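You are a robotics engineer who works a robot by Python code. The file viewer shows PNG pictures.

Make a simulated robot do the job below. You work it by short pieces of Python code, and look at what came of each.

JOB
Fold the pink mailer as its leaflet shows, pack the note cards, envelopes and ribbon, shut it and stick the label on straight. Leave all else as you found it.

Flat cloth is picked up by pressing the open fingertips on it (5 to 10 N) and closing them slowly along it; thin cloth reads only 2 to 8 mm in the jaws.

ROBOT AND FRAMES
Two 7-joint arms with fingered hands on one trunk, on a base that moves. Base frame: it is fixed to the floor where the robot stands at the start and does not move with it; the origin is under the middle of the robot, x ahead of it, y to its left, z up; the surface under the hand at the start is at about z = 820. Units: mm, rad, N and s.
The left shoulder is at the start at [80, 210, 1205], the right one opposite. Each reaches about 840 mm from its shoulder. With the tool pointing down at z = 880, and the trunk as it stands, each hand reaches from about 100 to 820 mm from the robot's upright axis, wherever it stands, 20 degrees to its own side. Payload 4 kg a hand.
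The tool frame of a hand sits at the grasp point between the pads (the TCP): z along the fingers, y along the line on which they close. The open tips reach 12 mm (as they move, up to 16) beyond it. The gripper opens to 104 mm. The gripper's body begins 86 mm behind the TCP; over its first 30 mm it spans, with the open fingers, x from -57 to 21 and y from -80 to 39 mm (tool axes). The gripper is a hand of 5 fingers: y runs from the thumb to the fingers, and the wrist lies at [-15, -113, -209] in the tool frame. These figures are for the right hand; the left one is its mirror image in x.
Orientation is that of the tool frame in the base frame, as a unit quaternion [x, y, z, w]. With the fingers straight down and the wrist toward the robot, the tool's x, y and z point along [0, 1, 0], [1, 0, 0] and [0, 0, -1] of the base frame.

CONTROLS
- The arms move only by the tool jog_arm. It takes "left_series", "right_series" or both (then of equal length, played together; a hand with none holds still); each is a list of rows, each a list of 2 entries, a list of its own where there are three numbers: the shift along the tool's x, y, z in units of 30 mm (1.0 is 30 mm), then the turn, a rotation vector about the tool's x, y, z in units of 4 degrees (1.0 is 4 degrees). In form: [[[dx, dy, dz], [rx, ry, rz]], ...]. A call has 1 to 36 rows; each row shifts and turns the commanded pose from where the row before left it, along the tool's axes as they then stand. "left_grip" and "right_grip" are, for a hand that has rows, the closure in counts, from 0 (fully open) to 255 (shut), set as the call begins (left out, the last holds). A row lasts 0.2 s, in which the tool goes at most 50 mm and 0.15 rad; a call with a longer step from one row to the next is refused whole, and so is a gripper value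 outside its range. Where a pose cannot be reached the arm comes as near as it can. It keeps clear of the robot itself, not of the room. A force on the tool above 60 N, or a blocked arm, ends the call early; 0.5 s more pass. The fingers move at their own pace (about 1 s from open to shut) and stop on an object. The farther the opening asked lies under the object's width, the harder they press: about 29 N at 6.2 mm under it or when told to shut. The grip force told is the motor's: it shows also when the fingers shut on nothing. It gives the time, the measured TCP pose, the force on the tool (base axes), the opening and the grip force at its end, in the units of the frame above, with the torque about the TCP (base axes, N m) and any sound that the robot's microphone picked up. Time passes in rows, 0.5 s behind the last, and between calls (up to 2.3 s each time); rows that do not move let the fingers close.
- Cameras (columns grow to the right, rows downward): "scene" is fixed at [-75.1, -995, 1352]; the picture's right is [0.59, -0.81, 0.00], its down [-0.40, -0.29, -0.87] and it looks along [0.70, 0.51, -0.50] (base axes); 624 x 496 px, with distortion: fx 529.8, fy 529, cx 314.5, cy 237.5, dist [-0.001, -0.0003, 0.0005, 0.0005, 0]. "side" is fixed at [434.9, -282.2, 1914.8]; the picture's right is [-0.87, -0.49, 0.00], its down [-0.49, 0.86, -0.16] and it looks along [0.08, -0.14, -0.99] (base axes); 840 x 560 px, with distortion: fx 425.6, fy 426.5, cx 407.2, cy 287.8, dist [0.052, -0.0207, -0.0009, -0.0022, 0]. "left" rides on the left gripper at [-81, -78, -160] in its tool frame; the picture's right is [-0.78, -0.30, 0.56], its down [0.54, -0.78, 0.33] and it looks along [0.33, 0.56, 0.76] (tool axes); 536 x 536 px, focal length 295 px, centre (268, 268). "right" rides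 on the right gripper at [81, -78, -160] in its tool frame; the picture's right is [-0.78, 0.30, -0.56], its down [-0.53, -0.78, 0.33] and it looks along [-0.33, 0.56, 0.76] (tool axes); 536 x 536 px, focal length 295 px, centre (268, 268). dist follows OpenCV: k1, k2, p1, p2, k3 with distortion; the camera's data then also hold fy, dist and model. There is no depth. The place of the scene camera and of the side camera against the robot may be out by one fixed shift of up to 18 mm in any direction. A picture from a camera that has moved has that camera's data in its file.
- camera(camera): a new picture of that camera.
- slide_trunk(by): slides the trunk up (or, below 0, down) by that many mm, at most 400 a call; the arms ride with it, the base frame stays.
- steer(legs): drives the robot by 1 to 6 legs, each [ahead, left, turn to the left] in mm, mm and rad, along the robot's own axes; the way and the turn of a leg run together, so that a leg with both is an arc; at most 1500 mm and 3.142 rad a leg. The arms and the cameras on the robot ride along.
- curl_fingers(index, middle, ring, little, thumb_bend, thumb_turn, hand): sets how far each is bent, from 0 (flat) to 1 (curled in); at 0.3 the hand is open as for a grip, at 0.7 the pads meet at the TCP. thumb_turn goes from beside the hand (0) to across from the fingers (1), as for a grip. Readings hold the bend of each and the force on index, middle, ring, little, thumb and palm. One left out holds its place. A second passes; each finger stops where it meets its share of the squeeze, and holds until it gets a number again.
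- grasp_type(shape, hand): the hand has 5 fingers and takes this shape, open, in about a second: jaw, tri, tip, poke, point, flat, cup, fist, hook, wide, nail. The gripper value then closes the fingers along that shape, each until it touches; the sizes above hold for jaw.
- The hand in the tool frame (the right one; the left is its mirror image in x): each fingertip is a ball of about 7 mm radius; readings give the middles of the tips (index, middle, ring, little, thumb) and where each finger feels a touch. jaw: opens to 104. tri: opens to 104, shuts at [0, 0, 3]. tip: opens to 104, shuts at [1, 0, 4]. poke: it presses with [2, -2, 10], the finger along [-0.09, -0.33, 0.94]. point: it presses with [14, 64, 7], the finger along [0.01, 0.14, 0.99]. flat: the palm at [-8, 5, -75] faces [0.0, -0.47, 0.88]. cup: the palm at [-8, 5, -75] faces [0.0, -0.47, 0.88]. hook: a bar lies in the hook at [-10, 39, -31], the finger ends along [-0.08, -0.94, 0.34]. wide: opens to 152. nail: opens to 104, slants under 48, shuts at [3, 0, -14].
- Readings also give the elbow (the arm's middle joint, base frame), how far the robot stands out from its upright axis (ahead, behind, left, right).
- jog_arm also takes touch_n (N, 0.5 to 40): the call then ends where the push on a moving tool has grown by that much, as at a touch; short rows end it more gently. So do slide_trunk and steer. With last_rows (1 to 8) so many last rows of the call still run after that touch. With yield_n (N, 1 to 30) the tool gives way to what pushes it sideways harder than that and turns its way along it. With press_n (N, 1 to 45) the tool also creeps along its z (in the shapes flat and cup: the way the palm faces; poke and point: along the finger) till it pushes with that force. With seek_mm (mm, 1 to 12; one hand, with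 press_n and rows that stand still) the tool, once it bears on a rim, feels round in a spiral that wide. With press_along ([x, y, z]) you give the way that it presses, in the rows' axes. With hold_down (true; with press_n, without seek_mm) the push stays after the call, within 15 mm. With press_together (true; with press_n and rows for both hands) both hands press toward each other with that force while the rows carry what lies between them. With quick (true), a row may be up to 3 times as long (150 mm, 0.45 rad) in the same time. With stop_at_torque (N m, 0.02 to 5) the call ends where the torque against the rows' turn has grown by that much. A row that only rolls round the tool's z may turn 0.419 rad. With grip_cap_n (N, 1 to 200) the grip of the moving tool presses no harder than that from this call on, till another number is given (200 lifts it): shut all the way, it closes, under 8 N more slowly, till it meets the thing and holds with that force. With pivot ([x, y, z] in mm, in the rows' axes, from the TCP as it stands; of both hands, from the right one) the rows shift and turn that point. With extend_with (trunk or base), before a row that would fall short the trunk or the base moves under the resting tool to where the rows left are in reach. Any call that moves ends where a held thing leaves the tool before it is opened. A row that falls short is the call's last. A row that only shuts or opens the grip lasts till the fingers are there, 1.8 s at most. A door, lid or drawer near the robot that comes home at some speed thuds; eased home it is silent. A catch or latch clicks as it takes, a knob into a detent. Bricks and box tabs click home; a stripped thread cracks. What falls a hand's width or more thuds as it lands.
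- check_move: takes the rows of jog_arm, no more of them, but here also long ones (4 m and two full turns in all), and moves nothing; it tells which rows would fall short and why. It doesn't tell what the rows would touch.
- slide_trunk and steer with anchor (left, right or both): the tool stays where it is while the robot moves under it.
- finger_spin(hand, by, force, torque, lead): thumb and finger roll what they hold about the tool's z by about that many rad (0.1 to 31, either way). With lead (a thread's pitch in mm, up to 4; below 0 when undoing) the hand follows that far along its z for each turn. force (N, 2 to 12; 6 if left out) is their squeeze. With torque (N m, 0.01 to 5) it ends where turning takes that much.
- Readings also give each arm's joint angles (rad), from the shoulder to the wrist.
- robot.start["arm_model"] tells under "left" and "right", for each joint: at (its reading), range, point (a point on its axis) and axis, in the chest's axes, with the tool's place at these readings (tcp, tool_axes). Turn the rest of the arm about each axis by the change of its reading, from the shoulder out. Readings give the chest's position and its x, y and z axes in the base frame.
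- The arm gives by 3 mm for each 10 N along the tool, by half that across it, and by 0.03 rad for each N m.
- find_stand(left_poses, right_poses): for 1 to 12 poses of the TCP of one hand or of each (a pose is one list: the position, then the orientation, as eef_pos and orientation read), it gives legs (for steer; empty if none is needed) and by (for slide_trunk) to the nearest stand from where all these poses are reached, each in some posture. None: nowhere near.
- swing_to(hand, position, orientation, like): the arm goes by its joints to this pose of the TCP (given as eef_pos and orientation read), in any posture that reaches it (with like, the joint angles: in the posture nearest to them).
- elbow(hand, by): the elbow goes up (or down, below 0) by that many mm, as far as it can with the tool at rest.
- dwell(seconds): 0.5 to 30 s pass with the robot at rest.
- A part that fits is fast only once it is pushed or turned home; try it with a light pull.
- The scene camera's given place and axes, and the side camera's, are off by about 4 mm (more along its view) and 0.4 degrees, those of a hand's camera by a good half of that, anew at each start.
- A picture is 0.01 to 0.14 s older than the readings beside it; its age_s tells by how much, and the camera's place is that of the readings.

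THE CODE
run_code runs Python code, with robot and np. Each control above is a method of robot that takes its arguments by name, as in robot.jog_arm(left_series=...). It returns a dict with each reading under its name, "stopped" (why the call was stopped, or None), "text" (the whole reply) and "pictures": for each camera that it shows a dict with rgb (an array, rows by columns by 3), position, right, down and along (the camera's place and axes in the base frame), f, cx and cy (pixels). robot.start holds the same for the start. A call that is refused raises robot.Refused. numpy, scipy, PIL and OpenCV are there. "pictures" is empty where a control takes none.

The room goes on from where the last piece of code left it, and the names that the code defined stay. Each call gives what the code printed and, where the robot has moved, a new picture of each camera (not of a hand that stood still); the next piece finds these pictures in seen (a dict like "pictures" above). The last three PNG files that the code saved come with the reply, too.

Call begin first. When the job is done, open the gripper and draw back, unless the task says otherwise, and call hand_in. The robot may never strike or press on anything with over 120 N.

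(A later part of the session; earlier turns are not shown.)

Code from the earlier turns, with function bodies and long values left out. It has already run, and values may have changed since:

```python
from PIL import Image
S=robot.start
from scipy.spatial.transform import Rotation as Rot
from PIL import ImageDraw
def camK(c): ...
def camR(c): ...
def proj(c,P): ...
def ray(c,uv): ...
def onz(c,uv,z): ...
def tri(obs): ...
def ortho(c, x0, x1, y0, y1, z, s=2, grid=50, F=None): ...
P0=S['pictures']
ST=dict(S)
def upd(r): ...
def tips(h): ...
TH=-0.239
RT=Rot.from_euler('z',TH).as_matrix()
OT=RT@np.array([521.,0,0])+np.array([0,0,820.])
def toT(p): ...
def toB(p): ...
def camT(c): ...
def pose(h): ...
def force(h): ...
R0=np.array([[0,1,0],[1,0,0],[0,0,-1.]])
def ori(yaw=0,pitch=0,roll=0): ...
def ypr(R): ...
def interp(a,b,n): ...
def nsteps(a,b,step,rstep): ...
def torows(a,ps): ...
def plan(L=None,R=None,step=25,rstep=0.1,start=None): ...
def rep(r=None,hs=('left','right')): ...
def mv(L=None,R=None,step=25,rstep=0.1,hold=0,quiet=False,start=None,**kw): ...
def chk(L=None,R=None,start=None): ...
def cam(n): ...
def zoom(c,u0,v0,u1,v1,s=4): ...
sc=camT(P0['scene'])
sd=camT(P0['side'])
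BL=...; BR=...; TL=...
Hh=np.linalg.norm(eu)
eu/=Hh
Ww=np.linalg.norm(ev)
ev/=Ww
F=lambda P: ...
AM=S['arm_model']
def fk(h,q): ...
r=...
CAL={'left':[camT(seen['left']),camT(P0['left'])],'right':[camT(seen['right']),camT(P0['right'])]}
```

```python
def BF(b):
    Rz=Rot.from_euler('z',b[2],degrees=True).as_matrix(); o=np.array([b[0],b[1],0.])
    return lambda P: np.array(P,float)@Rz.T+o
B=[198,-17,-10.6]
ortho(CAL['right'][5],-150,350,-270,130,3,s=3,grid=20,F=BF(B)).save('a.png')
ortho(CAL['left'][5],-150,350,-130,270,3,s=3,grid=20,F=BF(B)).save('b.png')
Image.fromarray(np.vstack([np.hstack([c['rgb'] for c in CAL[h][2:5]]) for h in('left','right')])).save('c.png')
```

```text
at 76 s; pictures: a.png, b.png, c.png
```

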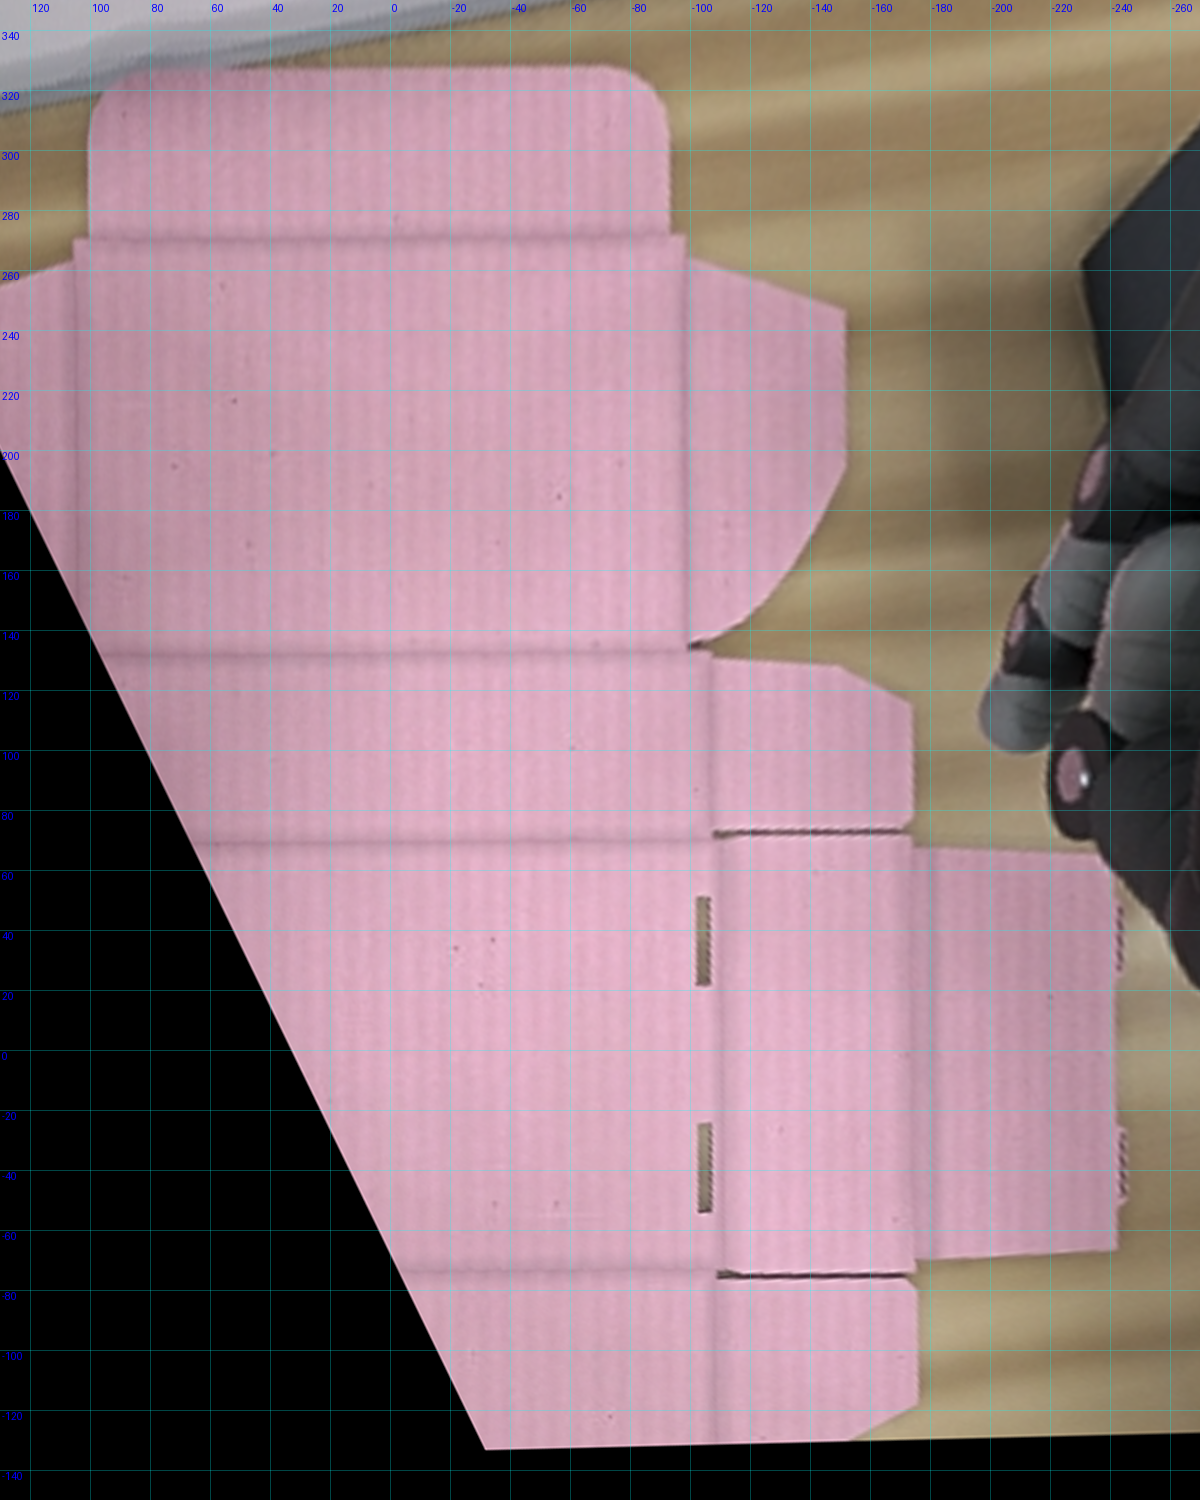

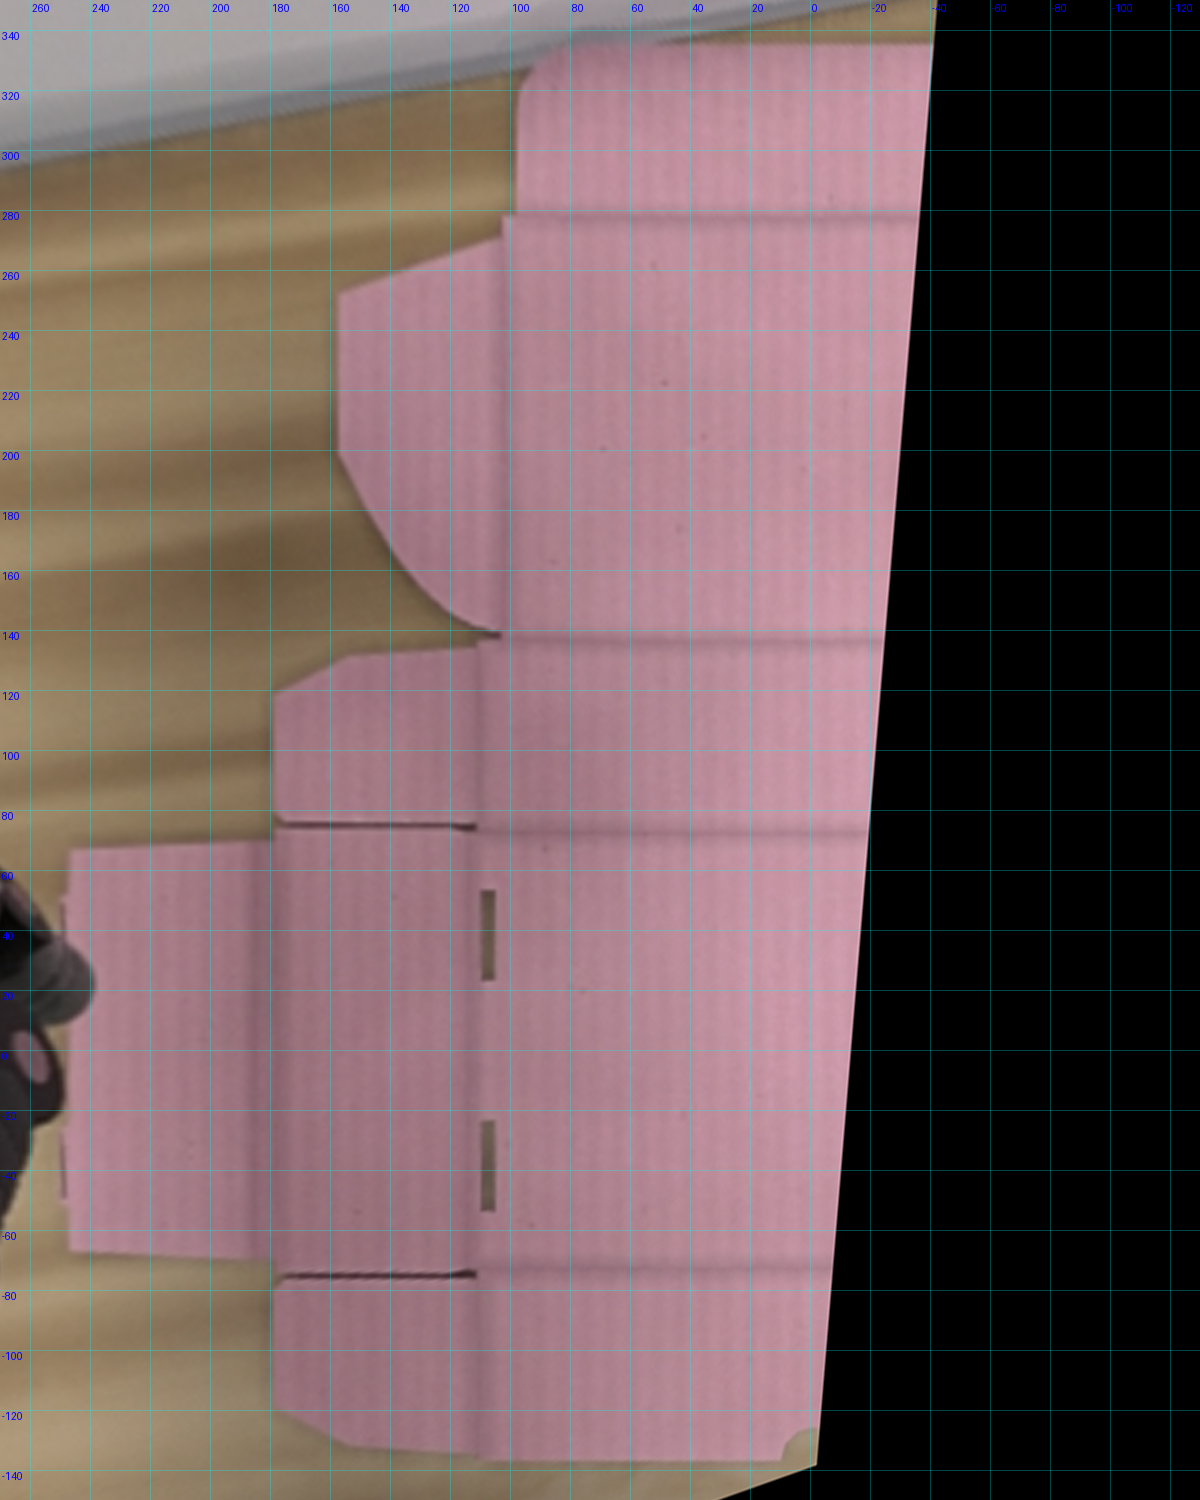

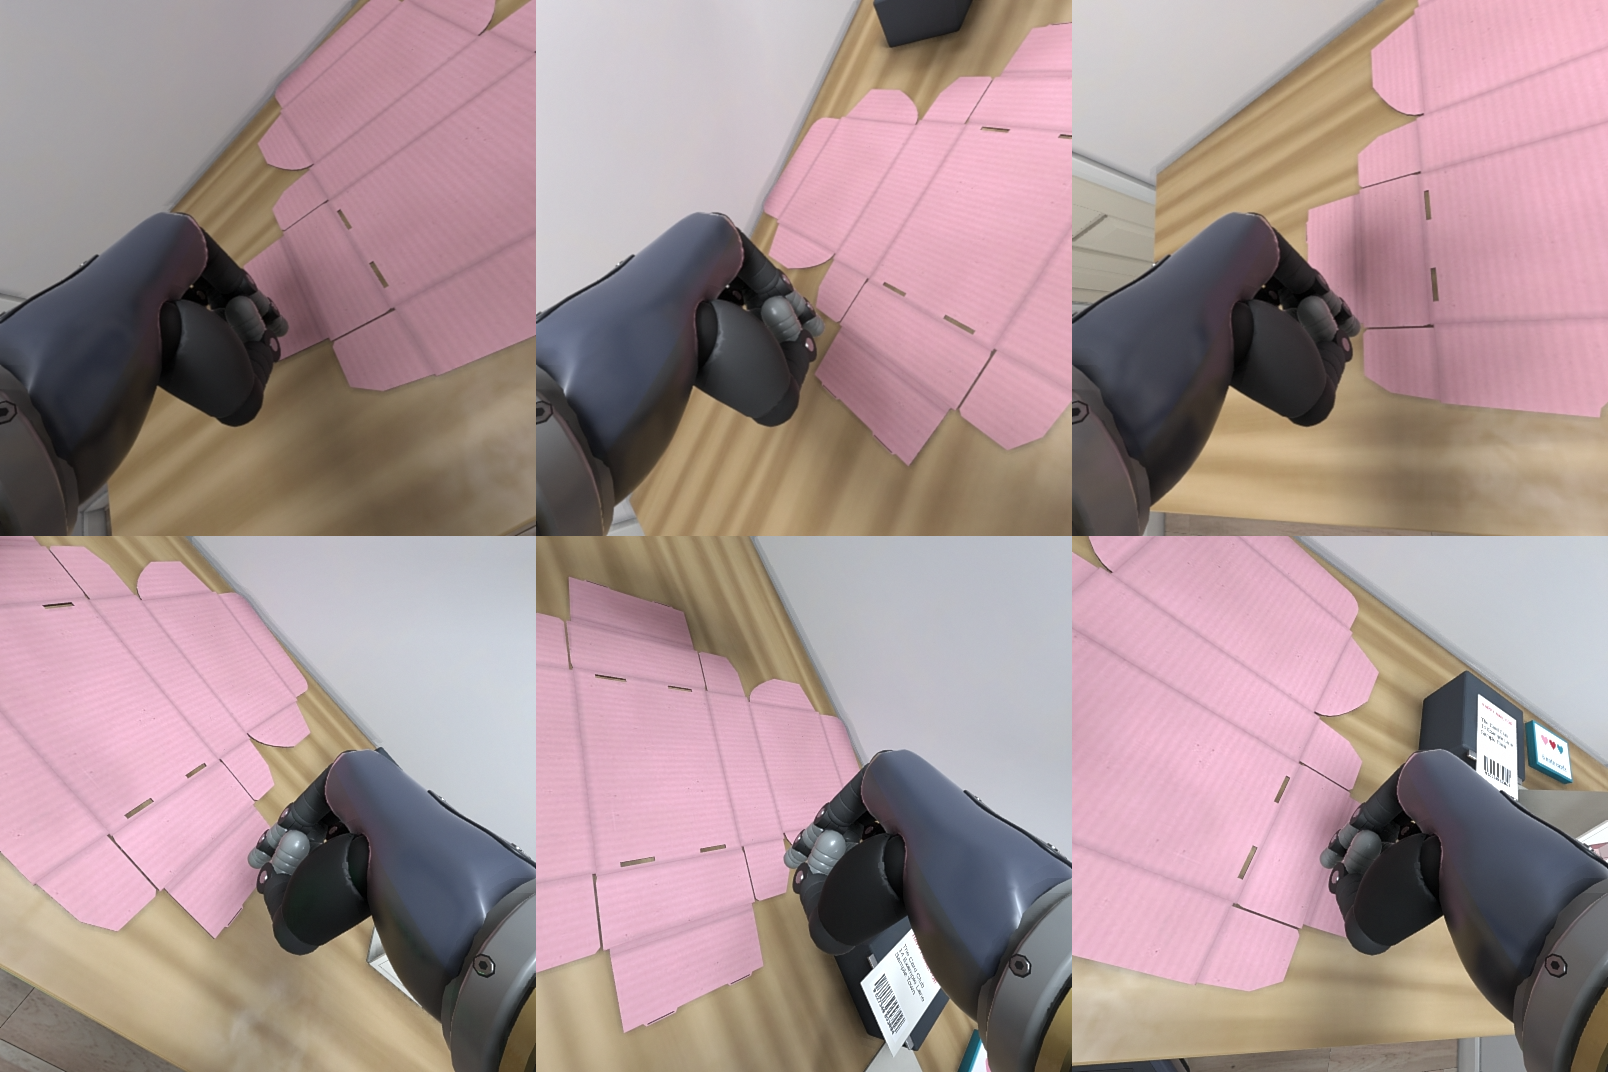

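```python
from scipy.optimize import least_squares
from scipy.ndimage import map_coordinates
segs=[((-137,15),(-137,111)),((-135,111),(-132,153)),((-132,153),(-119,179)),((-119,179),(-79,179)),((-70.3,180),(-67,247)),((-67,247),(-53,247)),((-22,247),(22,247)),((53,247),(67,247)),((67,247),(70.3,180)),((79,179),(119,179)),((119,179),(132,153)),((132,153),(135,116)),((175,144),(199,157)),((199,157),(252,157)),((252,157),(271,103)),((280,98),(312,98)),((336,74),(336,0))]
EP=[];EN=[];EI=[]
for i,(a,b) in enumerate(segs):
    a=np.array(a,float);b=np.array(b,float);Ln=np.linalg.norm(b-a);d=(b-a)/Ln;n=np.array([-d[1],d[0]])
    for t in np.arange(4,Ln-3,5):
        for s in(1,-1):
            EP.append([*(a+d*t)*[1,s],0]);EN.append([*(n*[1,s]),0]);EI.append(i)
EP=np.array(EP);EN=np.array(EN);EI=np.array(EI)
def pinkness(c):
    im=c['rgb'].astype(float); return (im[...,0]+im[...,2]-2*im[...,1])
def corr(c,x):
    d=dict(c);M=camR(c);d['position']=c['position']+x[:3]@M
    M2=Rot.from_rotvec(np.radians(x[3:6])).as_matrix()@M
    d['right'],d['down'],d['along']=M2; return d
OBS=[(h,c) for h in CAL for c in CAL[h]]+[('side',camT(P0['side'])),('side',camT(seen['side'])),('scene',camT(P0['scene'])),('scene',camT(seen['scene']))]
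names=['left','right','side','scene']
def unpack(x): return {n:x[6*i:6*i+6] for i,n in enumerate(names)},x[24:27],x[27],x[28:]
def model(x,off=0):
    cc,b,s,e=unpack(x); P=(EP+EN*(e[EI]+off)[:,None])*s; P[:,2]=3; return BF(b)(P)
x=np.r_[np.zeros(24),B,1,np.zeros(len(segs))]
x[12:15]=camR(camT(P0['side']))@(np.array([-14.,2,0])@RT)
for it,rng in enumerate([16,12,8,5,4]):
    D=[]
    for n,c in OBS:
        c2=corr(c,unpack(x)[0][n]);pk=pinkness(c);ts=np.linspace(-rng,rng,81)
        UV=np.array([proj(c2,model(x,t)) for t in ts])
        ok=np.all(np.isfinite(UV),axis=(0,2))&np.all((UV[...,0]>1)&(UV[...,0]<pk.shape[1]-2)&(UV[...,1]>1)&(UV[...,1]<pk.shape[0]-2),axis=0)
        UV=np.nan_to_num(UV);V=map_coordinates(pk,[UV[...,1]-.5,UV[...,0]-.5],order=1);G=map_coordinates(c['rgb'][...,0].astype(float),[UV[...,1]-.5,UV[...,0]-.5],order=1)
        idx=[];uv=[]
        for j in np.where(ok)[0]:
            a,b=V[:8,j].mean(),V[-8:,j].mean()
            if a>35 and b<5 and G[-8:,j].mean()>100:
                th=(a+b)/2;k=np.argmax(V[:,j]<th)
                if k>0:
                    f=(V[k-1,j]-th)/(V[k-1,j]-V[k,j]);idx.append(j);uv.append(UV[k-1,j]*(1-f)+UV[k,j]*f)
        D.append((n,c,np.array(idx,int),np.array(uv).reshape(-1,2)))
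    def res(x,full=True):
        cc,b,s,e=unpack(x);P=model(x);P1=model(x,1);out=[]
        for n,c,idx,uv in D:
            if len(idx)==0: continue
            c2=corr(c,cc[n]);q=onz(c2,uv,3);out.append(np.sum((q-P[idx])*(P1-P)[idx],1))
        if not full: return out
        pri=np.r_[cc['left']/[2,2,2,.25,.25,.25],cc['right']/[2,2,2,.25,.25,.25],cc['side']/[12,12,12,.4,.4,.4],cc['scene']/[12,12,12,.4,.4,.4],e/0.5]
        return np.r_[np.concatenate(out)*0.5,pri]
    x=least_squares(res,x,loss='soft_l1').x
    print(it,[(len(o),round(float(np.median(abs(o))),2)) for o in res(x,False)])
CC,B,SCL,ee=unpack(x);print(CC,B,SCL,ee)
```

```text
0 [(112, 0.32), (111, 1.16), (98, 0.39), (146, 0.42), (96, 0.47), (113, 0.6), (86, 0.83), (175, 0.55), (140, 0.7), (140, 0.39), (96, 0.34), (107, 0.43), (244, 0.26), (206, 0.28), (141, 0.33), (146, 0.3)]
1 [(113, 0.29), (111, 1.15), (109, 0.39), (161, 0.35), (100, 0.44), (121, 0.63), (99, 0.78), (197, 0.5), (159, 0.74), (149, 0.45), (110, 0.32), (118, 0.4), (264, 0.22), (221, 0.23), (205, 0.24), (238, 0.26)]
2 [(106, 0.22), (113, 1.14), (117, 0.31), (177, 0.34), (101, 0.42), (128, 0.59), (96, 0.77), (201, 0.48), (166, 0.77), (157, 0.46), (114, 0.32), (126, 0.47), (269, 0.19), (223, 0.2), (200, 0.21), (210, 0.16)]
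3 [(94, 0.18), (114, 1.0), (110, 0.26), (176, 0.33), (102, 0.41), (133, 0.53), (96, 0.66), (203, 0.37), (152, 0.68), (150, 0.4), (115, 0.28), (128, 0.52), (269, 0.13), (226, 0.14), (140, 0.12), (130, 0.1)]
4 [(82, 0.15), (103, 0.81), (103, 0.28), (156, 0.32), (102, 0.39), (133, 0.4), (87, 0.66), (200, 0.29), (142, 0.58), (145, 0.37), (116, 0.25), (131, 0.44), (265, 0.1), (222, 0.11), (106, 0.08), (110, 0.08)]
{'left': array([0.51, 0.62, 2.76, 0.13, 0.32, 0.4 ]), 'right': array([ 0.46, -0.08, -1.52, -0.35, -0.03, -0.22]), 'side': array([ 6.77,  6.29,  2.45, -0.14,  0.02,  0.15]), 'scene': array([  3.56,   5.84, -10.67,  -0.46,  -0.24,   0.18])} [198.47 -14.06 -10.31] 0.9919431613781474 [-0.33 -0.27 -0.19  0.06 -0.05 -0.09 -0.04  0.05 -0.21  0.42 -0.06 -0.54  1.32  0.94  0.72  0.83 -0.33]
at 76 s; pictures: none, as the robot has not moved
```

```python
_camT=camT
def cam(n): return corr(_camT(robot.camera(camera=n)['pictures'][n]),CC[n])
def sn(n): return corr(_camT(seen[n]),CC[n])
def mir(pl): return [(x,-y) for x,y in pl]
def sym(pl): return pl+mir(pl)[::-1]
# name:(parent,hinge point,hinge axis (positive folds inward),outline)
PAN={'base':(None,None,None,sym([(-72,112.6),(72,112.6)])),
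 'F':('base',(-72,0),(0,1),[(-72,110),(-136,110),(-136,10),(-126,4),(-126,-4),(-136,-10),(-136,-110),(-72,-110)]),
 'K':('base',(72,0),(0,-1),sym([(72,110),(135.4,110)])),
 'lid':('K',(135.4,0),(0,-1),sym([(135.4,101.7),(275.8,101.7)])),
 'T':('lid',(275.8,0),(0,-1),sym([(275.8,97.5),(311,97.5),(326.5,91),(333,75)]))}
for nm,s in(('L',1),('R',-1)):
    f=(lambda p:p) if s==1 else mir
    PAN['FE'+nm]=('F',(0,110*s),(s,0),f([(-134,110),(-131,152),(-118,177.5),(-78.5,177.5),(-75.5,174.5),(-75.5,110)]))
    PAN['KE'+nm]=('K',(0,110*s),(s,0),f([(134,110),(131,152),(118,177.5),(78.5,177.5),(75.5,174.5),(75.5,110)]))
    PAN['S'+nm]=('base',(0,112.6*s),(s,0),f([(-74,112.6),(-74,176.5),(74,176.5),(74,112.6)]))
    PAN['B'+nm]=('S'+nm,(0,176.5*s),(s,0),f([(-70,176.5),(-70,184),(70,184),(70,176.5)]))
    PAN['I'+nm]=('B'+nm,(0,184*s),(s,0),f([(-69.7,184),(-66.5,245),(66.5,245),(69.7,184)]))
    PAN['W'+nm]=('lid',(0,101.7*s),(s,0),f([(138,101.7),(142,116),(154,130),(174,143.5),(197.5,156.5),(250,156.5),(269,101.7)]))
ANG={k:0. for k in PAN}; HZ=1.5
def xf(name,A=None,b=None):
    A=ANG if A is None else {**ANG,**A}; b=B if b is None else b
    if name=='base': return Rot.from_euler('z',b[2],degrees=True).as_matrix(),np.array([b[0],b[1],HZ])
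    par,hp,ax,_=PAN[name];Rp,tp=xf(par,A,b);Ri=Rot.from_rotvec(np.array([*ax,0.])*np.radians(A[name])).as_matrix();hp=np.array([*hp,0.])
    return Rp@Ri,tp+Rp@(hp-Ri@hp)
def pp(name,P,A=None,b=None):
    Rm,t=xf(name,A,b);P=np.array(P,float)
    if P.shape[-1]==2: P=np.concatenate([P,np.zeros(P.shape[:-1]+(1,))],-1)
    return P@Rm.T+t
def view(c,box=None,s=2,wire=True,A=None,b=None,pts=None,only=None):
    H,W=c['rgb'].shape[:2];box=box or(0,0,W,H);u0,v0,u1,v1=box
    im=Image.fromarray(c['rgb']).crop(box).resize((int((u1-u0)*s),int((v1-v0)*s)),Image.LANCZOS);d=ImageDraw.Draw(im,'RGBA')
    if wire:
        for n in (only or PAN):
            Q=pp(n,PAN[n][3]+PAN[n][3][:1],A,b);uv=(proj(c,Q)-[u0,v0])*s
            for a,e in zip(uv[:-1],uv[1:]):
                if np.all(np.isfinite([a,e])) and np.abs([a,e]).max()<1e4: d.line([tuple(a),tuple(e)],fill=(0,90,255,200))
    if pts is not None:
        for q in (proj(c,pts)-[u0,v0])*s:
            if np.all(np.isfinite(q)): d.ellipse([q[0]-3,q[1]-3,q[0]+3,q[1]+3],outline=(0,255,0,255))
    return im
def cat(ims,ax=1):
    if ax==1:
        o=Image.new('RGB',(sum(i.width for i in ims),max(i.height for i in ims)));x=0
        for i in ims:o.paste(i,(x,0));x+=i.width
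    else:
        o=Image.new('RGB',(max(i.width for i in ims),sum(i.height for i in ims)));x=0
        for i in ims:o.paste(i,(0,x));x+=i.height
    return o
mv(L=([150,200,150],ori(-30,10)),R=([150,-150,200],ori(0,0)),quiet=True)
upd(robot.grasp_type(shape='nail',hand='right'))
mv(L=([200,150,170],ori(-75,30)),R=([160,-40,190],ori(0,0)),hold=2)
c1=cam('left');t1=tips('right');print(ST['right_fingertips'])
mv(R=(None,None),hold=6,right_grip=190)
c2=cam('left');t2=tips('right');print(ST['right_fingertips'])
cat([view(c1,s=1.5,pts=t1),view(c2,s=1.5,pts=t2)]).save('a.png')
```

```text
left p [200.  148.  168.7] ypr [-75.3  29.8  -0.1] F [ 1.1 -0.2  0.2] w 0.1 ff [0.0, 0.0, 0.0, 0.0, 0.1, 0.0]
  right p [159.2 -40.  187.3] ypr [-0.3 -0.   0. ] F [-0.1  0.1  0.3] w 96.9 ff [0.0, 0.1, 0.1, 0.0, 0.0, 0.0]
   ["left joints allow a turn about the tool's z of: [0.349, -3.665]", "right joints allow a turn about the tool's z of: [1.745, -2.094]"]
[[-0.1, 59.4, 2.4], [-8.3, -4.1, -47.6], [-25.0, -7.2, -55.4], [-36.3, -8.4, -61.2], [-0.1, -59.1, 1.5]]
  right p [158.6 -40.3 186.4] ypr [-0.3 -0.   0. ] F [-0.   0.1 -0.8] w 26.2 ff [0.1, 0.0, 0.0, 0.0, 0.0, 0.1]
   ["right joints allow a turn about the tool's z of: [1.745, -2.094]"]
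[[3.1, 20.0, -13.3], [-8.3, -4.1, -47.6], [-25.0, -7.2, -55.4], [-37.2, -7.9, -61.9], [1.7, -21.3, -14.5]]
at 86 s; pictures: scene, right, left, side, a.png
```

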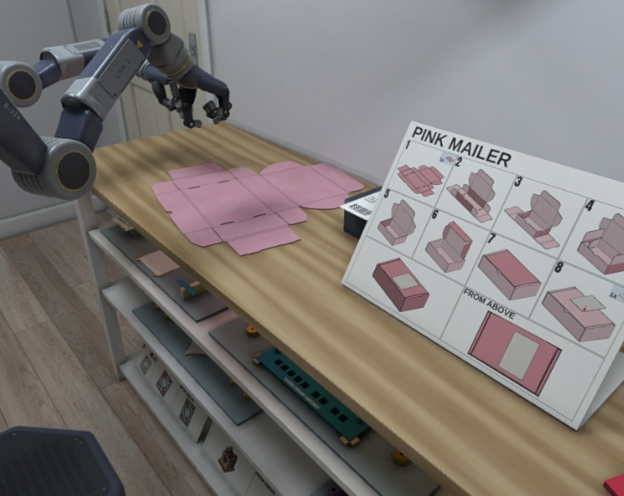

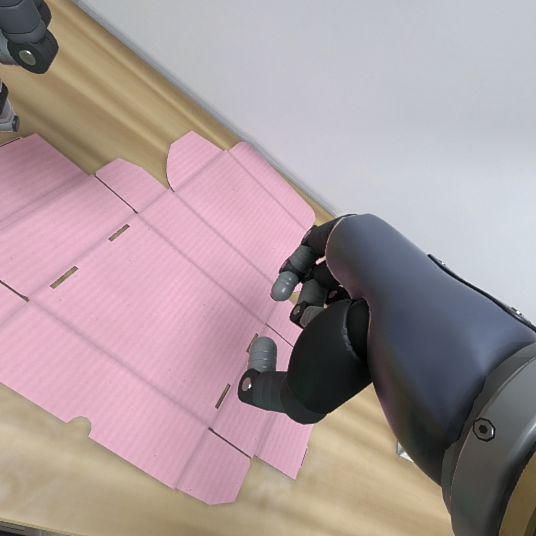

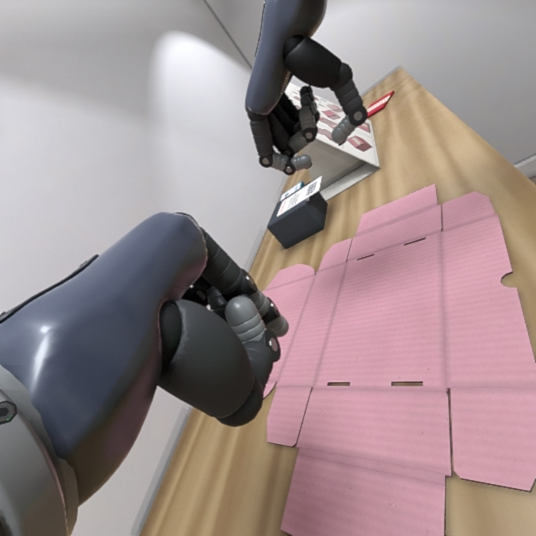

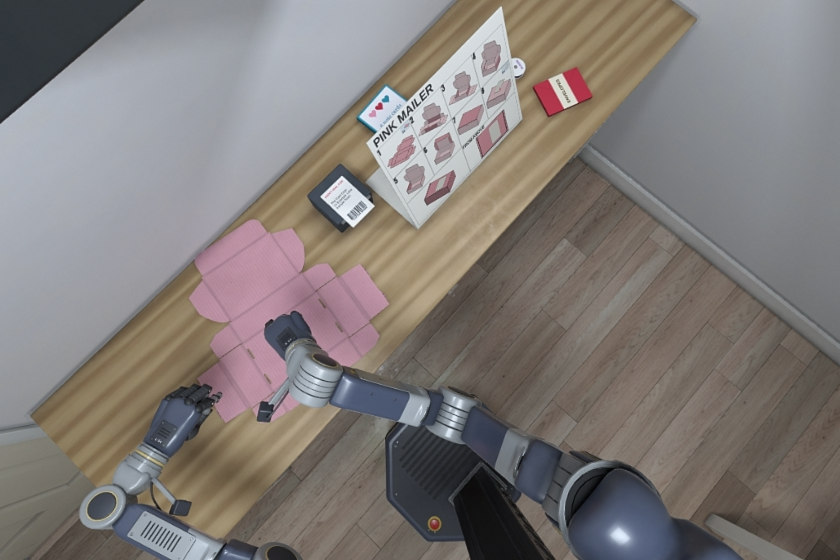

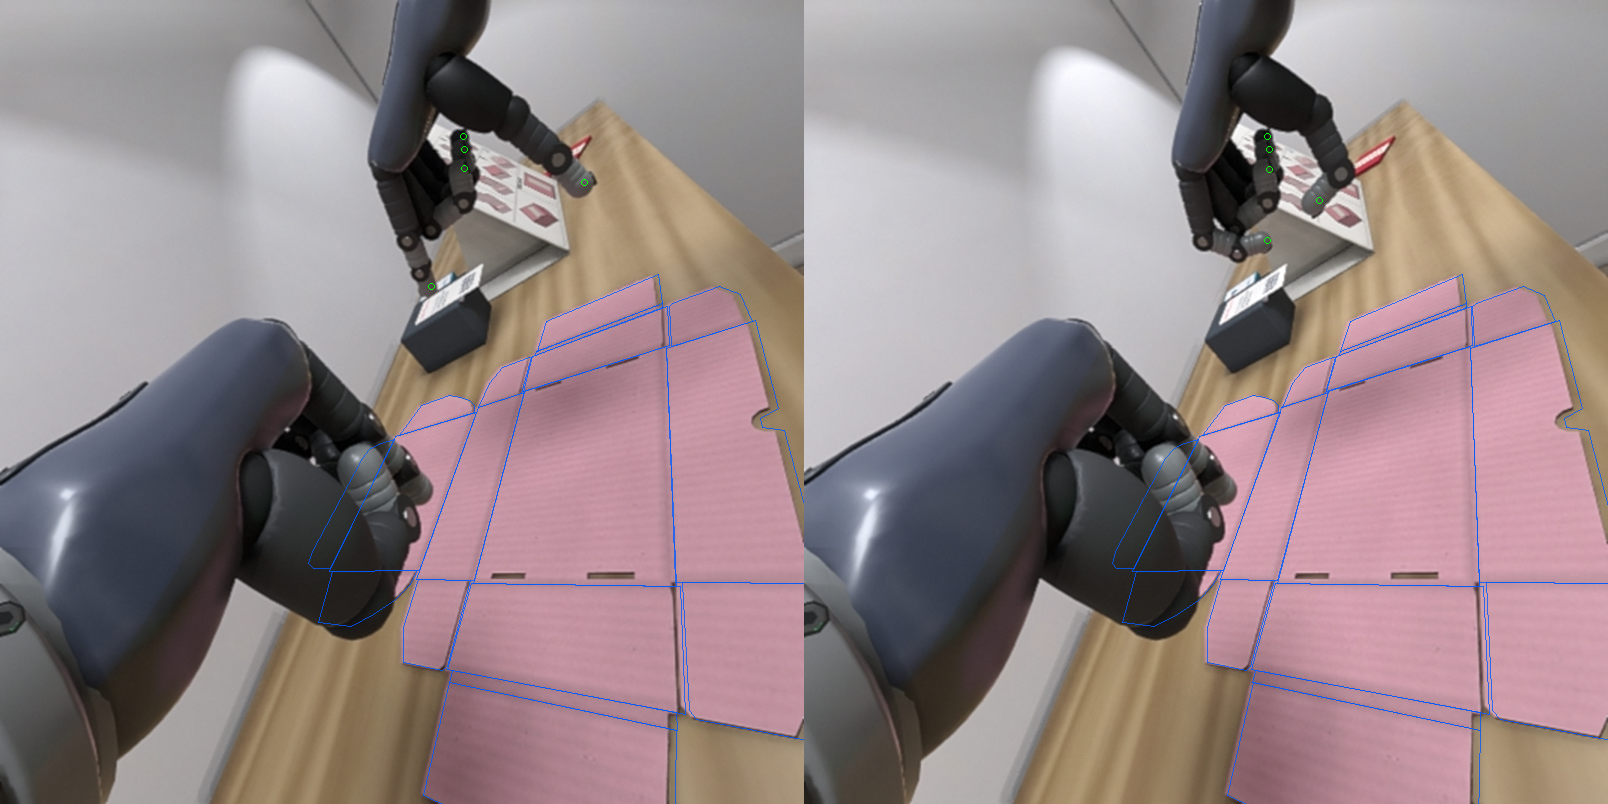

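```python
def handside(c,h='right',x=0,s=3.2):
    p,R=pose(h)
    F=lambda P: p+np.c_[np.full(len(P),x),P[:,1],-P[:,0]]@R.T
    return ortho(c,-20,130,-80,120,0,s=s,grid=20,F=F)
mv(R=([160,-40,150],ori(0,0)),L=([215,115,160],ori(-75,35)),hold=2,right_grip=190)
ims=[]
ims.append(handside(cam('left')));print(ST['right_fingertips'])
mv(R=(None,None),hold=6,right_grip=255,quiet=True); ims.append(handside(cam('left')));print(ST['right_fingertips'])
upd(robot.grasp_type(shape='jaw',hand='right'));upd(robot.dwell(seconds=1)); ims.append(handside(cam('left')));print(ST['right_fingertips'])
mv(R=(None,None),hold=6,right_grip=255,quiet=True); ims.append(handside(cam('left')));print(ST['right_fingertips'])
upd(robot.grasp_type(shape='point',hand='right'));upd(robot.dwell(seconds=1.5)); ims.append(handside(cam('left')));print(ST['right_fingertips'])
upd(robot.curl_fingers(index=0,middle=0,ring=0,little=0,thumb_bend=0.3,thumb_turn=1,hand='right'));upd(robot.dwell(seconds=1.5)); ims.append(handside(cam('left')));print(ST['right_fingertips'])
cat([cat(ims[0:2]),cat(ims[2:4]),cat(ims[4:6])],0).save('a.png')
```

```text
left p [216.7 114.3 160.9] ypr [-74.7  34.9  -0. ] F [ 0.1 -0.8  0. ] w 0.1 ff [0.1, 0.0, 0.0, 0.0, 0.1, 0.1]
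  right p [161.2 -39.9 151.3] ypr [ 0.3  0.  -0.2] F [0.4 0.7 0.4] w 26.2 ff [0.0, 0.0, 0.0, 0.1, 0.1, 0.1]
   ["left joints allow a turn about the tool's z of: [0.175, -3.491]", "right joints allow a turn about the tool's z of: [1.745, -2.094]"]
[[3.1, 20.0, -13.3], [-8.3, -4.1, -47.6], [-25.0, -7.2, -55.4], [-37.2, -7.9, -61.9], [1.7, -21.3, -14.5]]
[[4.1, 3.4, -13.6], [-8.4, -2.6, -56.9], [-24.8, -7.2, -64.6], [-35.2, -7.0, -69.5], [3.3, -5.2, -15.4]]
[[6.0, 57.8, 3.0], [-10.9, 59.0, 3.9], [-28.4, 59.6, -0.3], [-43.5, 56.8, -19.2], [-0.1, -60.4, 0.7]]
[[7.4, 3.7, 4.3], [-8.0, 2.2, 2.4], [-27.7, 3.5, -0.5], [-42.2, 5.5, -11.8], [0.8, -0.4, 0.5]]
[[14.1, 63.1, 0.1], [-9.7, -6.8, -57.2], [-24.6, -8.9, -63.5], [-36.9, -10.3, -67.6], [17.8, 31.3, -26.5]]
[[12.3, 96.1, -24.2], [-9.9, 64.5, -6.3], [-29.5, 53.6, -11.0], [-48.9, 42.5, -24.8], [0.3, -60.6, 1.0]]
at 104 s; pictures: scene, right, left, side, a.png
```

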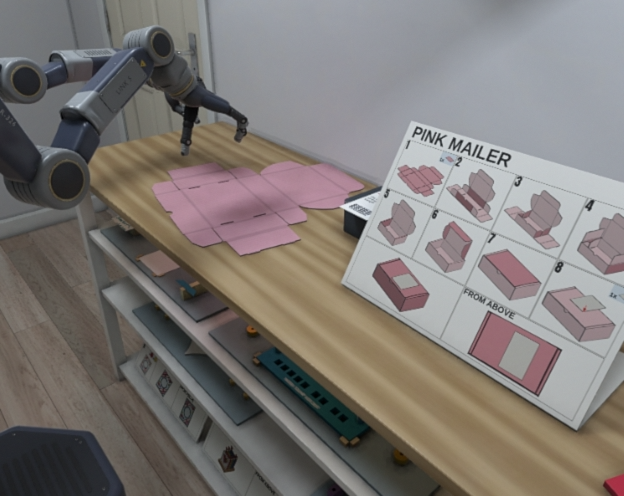

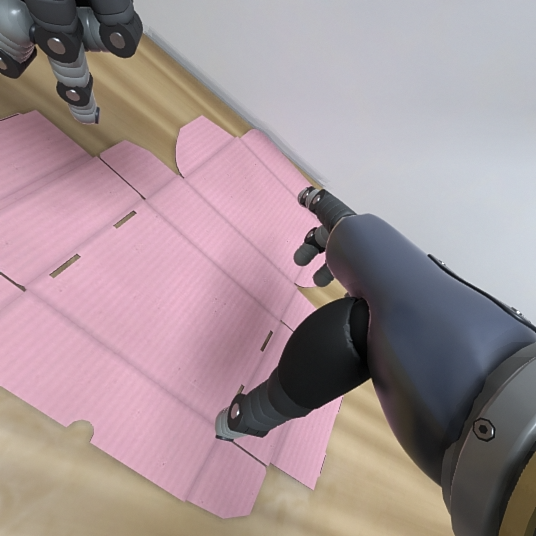

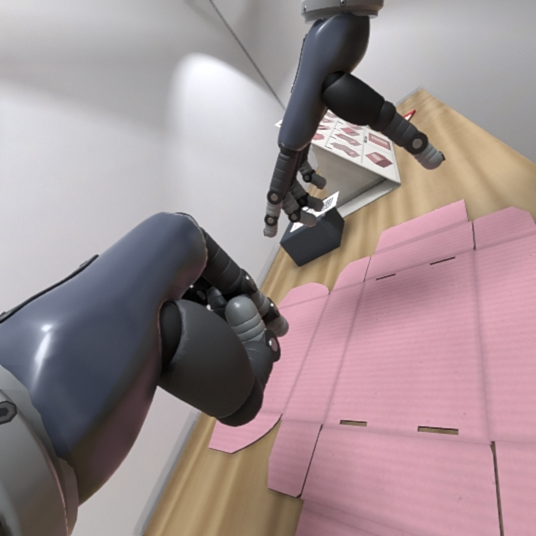

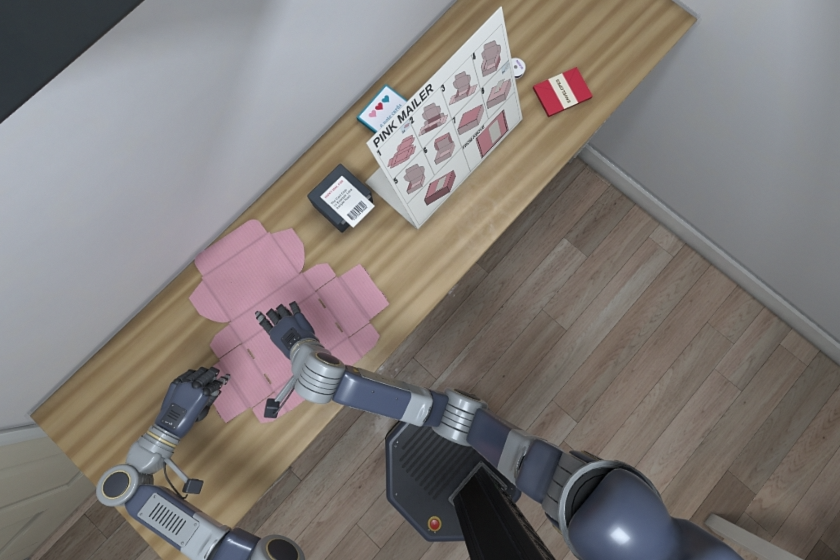

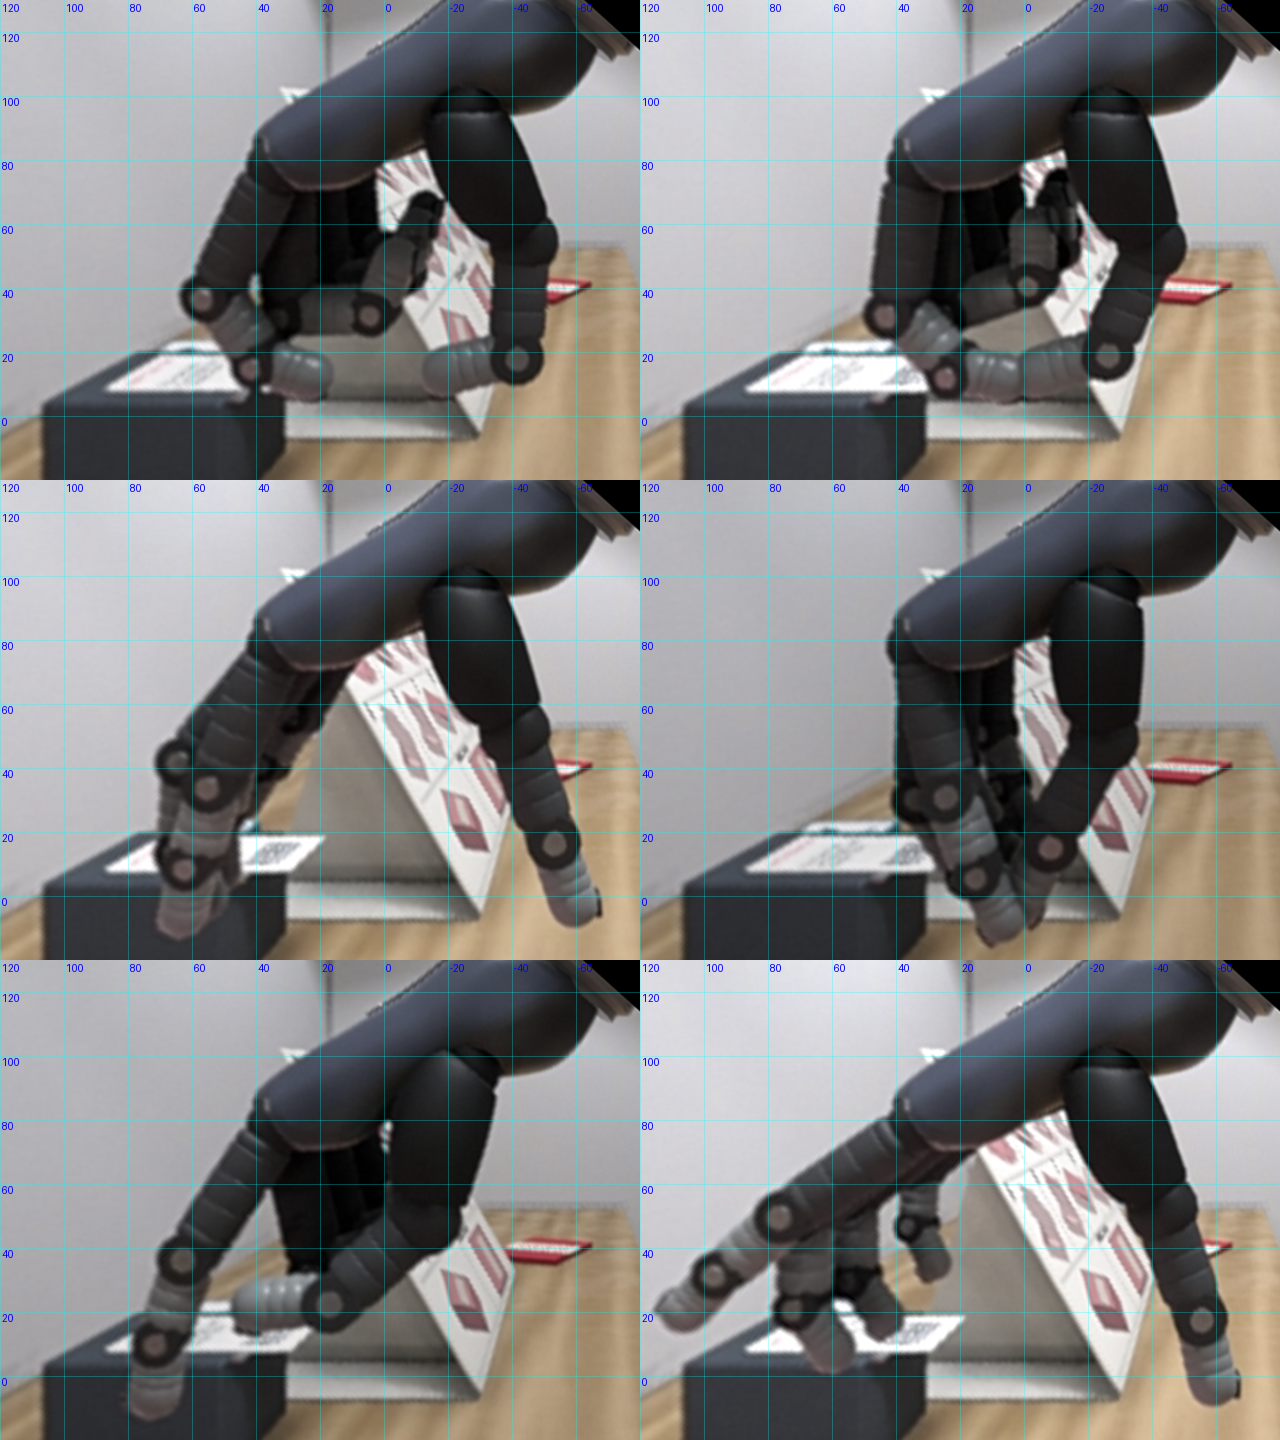

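```python
def curl(h,n=3,**kw):
    for i in range(n):
        r=upd(robot.curl_fingers(hand=h,**kw))
        b=ST[h+'_bend'];ks=['index','middle','ring','little']
        if all(abs(b[j]-kw[k])<0.04 for j,k in enumerate(ks) if k in kw) and not any(k.startswith('thumb') for k in kw): break
    return r
def shape(h,s,wait=1.0):
    upd(robot.grasp_type(shape=s,hand=h))
    if wait: upd(robot.dwell(seconds=wait))
def K(h): return 'L' if h=='left' else 'R'
def go(h,p=None,R=None,**kw): return mv(**{K(h):(p,R)},**kw)
def rel(h,d,**kw): return mv(**{K(h):(pose(h)[0]+np.array(d,float),None)},**kw)
shape('right','jaw')
mv(L=([150,330,170],ori(-45,15)),quiet=True)
go('right',[B[0],B[1],35],ori(B[2],1.2),quiet=True)
rel('right',[0,0,-15],quiet=True)
rel('right',[0,0,-15],step=1.5,touch_n=4)
print(tips('right'))
r=go('right',hold=4,press_n=7)
print(tips('right'))
p,R=pose('right')
r=go('right',[150,60,p[2]],Rot.from_euler('z',-B[2],degrees=True).as_matrix()@R,step=6,press_n=7)
print(tips('right'))
```

```text
right p [200.1 -11.8  13.4] ypr [-10.    1.3   0.3] F [ 0.2 -1.   0.3] w 97.1 ff [0.1, 0.3, 0.0, 0.1, 0.6, 0.0]
  STOPPED: stopped in row 8 (right hand): the force on the tool changed by as much as was asked; the commanded pose now lies on the row's line, as far along as the tool got
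   ["right joints allow a turn about the tool's z of: [0.698, -1.571]", "stopped in row 8 (right hand): the force on the tool changed by as much as was asked; the commanded pose now lies on the row's line, as far along as the tool got"]
[[257.77 -15.57  11.8 ]
 [256.68 -32.93  10.46]
 [254.37 -49.    14.5 ]
 [245.92 -63.44  33.4 ]
 [142.03  -1.8    9.59]]
  right p [200.3 -11.9  13. ] ypr [-10.1   1.9   0.4] F [-2.6 -0.4  8.4] w 96.1 ff [0.0, 5.8, 0.1, 0.0, 2.2, 0.1]
   ["right joints allow a turn about the tool's z of: [0.698, -1.571]"]
[[257.99 -15.78  12.05]
 [256.87 -33.14  10.69]
 [254.47 -49.2   14.7 ]
 [245.77 -63.62  33.5 ]
 [142.08  -1.15   9.53]]
  right p [151.   57.8  13.3] ypr [0.  1.5 0.4] F [ 0.1 -3.5  8.3] w 94.2 ff [0.0, 3.6, 0.0, 0.0, 4.4, 0.0]
   ["right joints allow a turn about the tool's z of: [0.873, -1.571]"]
[[208.46  64.19  11.95]
 [210.41  46.9   10.57]
 [210.92  30.67  14.57]
 [205.03  14.93  33.4 ]
 [ 95.08  58.     9.94]]
at 118 s; pictures: scene, right, left, side
```

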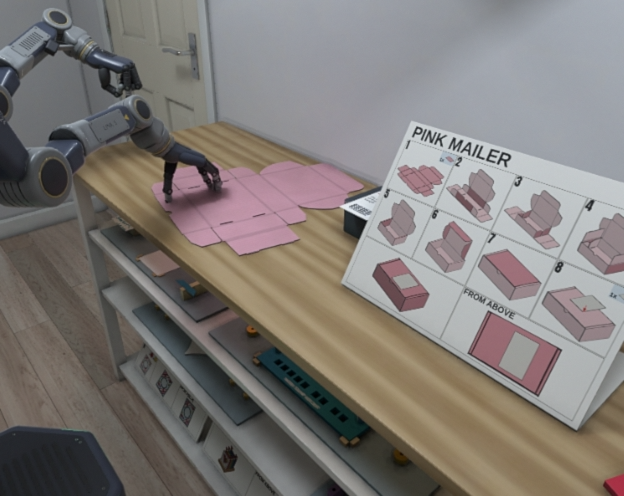

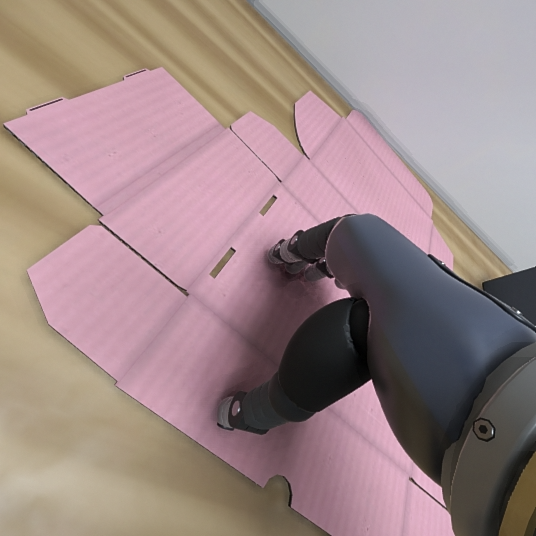

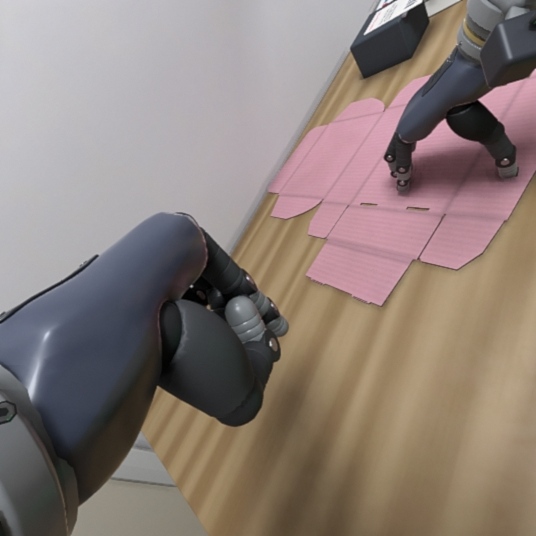

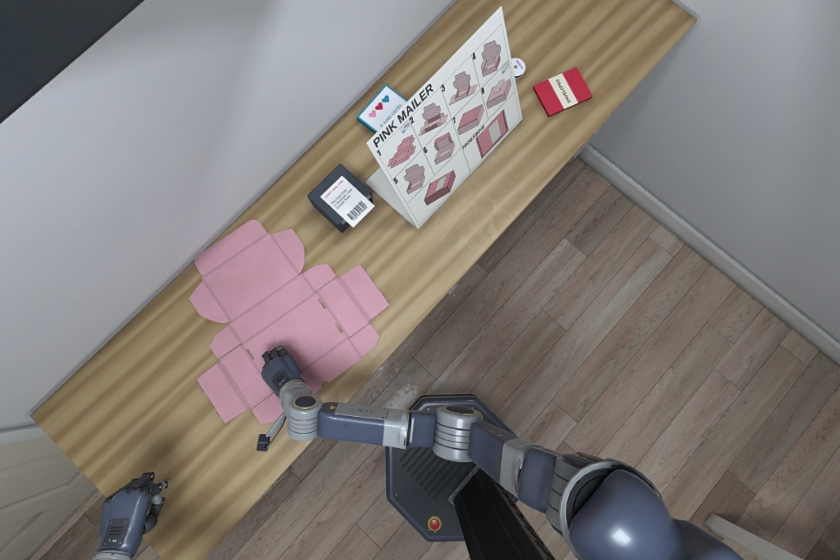

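```python
print(ST['right_touch'],ST['right_fingertips'])
rel('right',[0,0,25],quiet=True)
go('right',[170,-20,70],ori(0,1),quiet=True)
curl('right',index=0.1,middle=0.1,ring=0.1,little=0.1,thumb_bend=0.1,thumb_turn=0.0)
print(ST['right_fingertips'])
def tipgo(h,i,P,R=None,**kw):
    R=pose(h)[1] if R is None else R
    return go(h,np.array(P,float)-R@np.array(ST[h+'_fingertips'][i]),R,**kw)
tipgo('right',1,[230,-20,25],ori(0,5))
print(tips('right'))
rel('right',[0,0,-18],step=1.5,touch_n=4,quiet=True)
r=go('right',hold=4,press_n=7);print(ST['right_touch'],ST['right_fingertips'])
for i in range(2):
    r=rel('right',[-12,0,0],step=3,press_n=7);print(ST['right_touch'])
view(cam('side'),(170,200,410,440),4).save('a.png')
```

```text
[None, [-10.6, 61.9, 12.6], None, None, [1.8, -59.7, 8.8]] [[6.3, 57.4, 2.9], [-11.0, 59.3, 4.2], [-27.2, 59.9, 0.1], [-42.8, 54.5, -19.0], [0.2, -56.0, 1.9]]
[[9.1, 82.8, -11.2], [-11.2, 92.2, -7.7], [-31.3, 86.4, -13.1], [-50.0, 72.3, -30.5], [107.9, -40.6, -86.3]]
  right p [141.4  -9.2  10.8] ypr [-0.1  5.1  0.2] F [ 0.5  0.  -0.4] w 161.3 ff [0.0, 0.0, 0.1, 0.1, 0.0, 0.0]
   ["right joints allow a turn about the tool's z of: [1.396, -1.92]"]
[[222.89  -0.26  29.37]
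 [232.56 -20.56  26.65]
 [226.29 -40.67  31.44]
 [210.68 -59.42  47.45]
 [ 91.94  98.68  93.5 ]]
  right p [143.3 -11.1  -9.9] ypr [-0.1  6.2  0.3] F [-0.7 -1.5  5.1] w 162.3 ff [0.0, 5.0, 0.0, 0.0, 0.0, 0.1]
   ["right joints allow a turn about the tool's z of: [1.396, -1.92]"]
[None, [-10.5, 92.6, -3.7], None, None, None] [[9.1, 83.9, -11.7], [-10.0, 92.9, -8.7], [-31.3, 86.4, -13.1], [-50.0, 72.3, -30.5], [108.2, -42.3, -87.8]]
  right p [130.8 -10.3 -13.9] ypr [0.  6.1 0.2] F [ 1.8 -0.8  4. ] w 163.8 ff [0.0, 3.9, 0.2, 0.1, 0.1, 0.0]
   ["right joints allow a turn about the tool's z of: [1.396, -1.92]"]
[None, [-10.6, 96.2, -5.7], None, None, None]
  right p [120.6  -8.3 -12. ] ypr [0.  6.6 0.2] F [ 0.7 -1.   6.3] w 162.3 ff [0.0, 6.1, 0.1, 0.0, 0.0, 0.0]
   ["right joints allow a turn about the tool's z of: [1.571, -2.094]"]
[None, [-10.4, 94.0, -4.5], None, None, None]
at 134 s; pictures: scene, right, side, a.png
```

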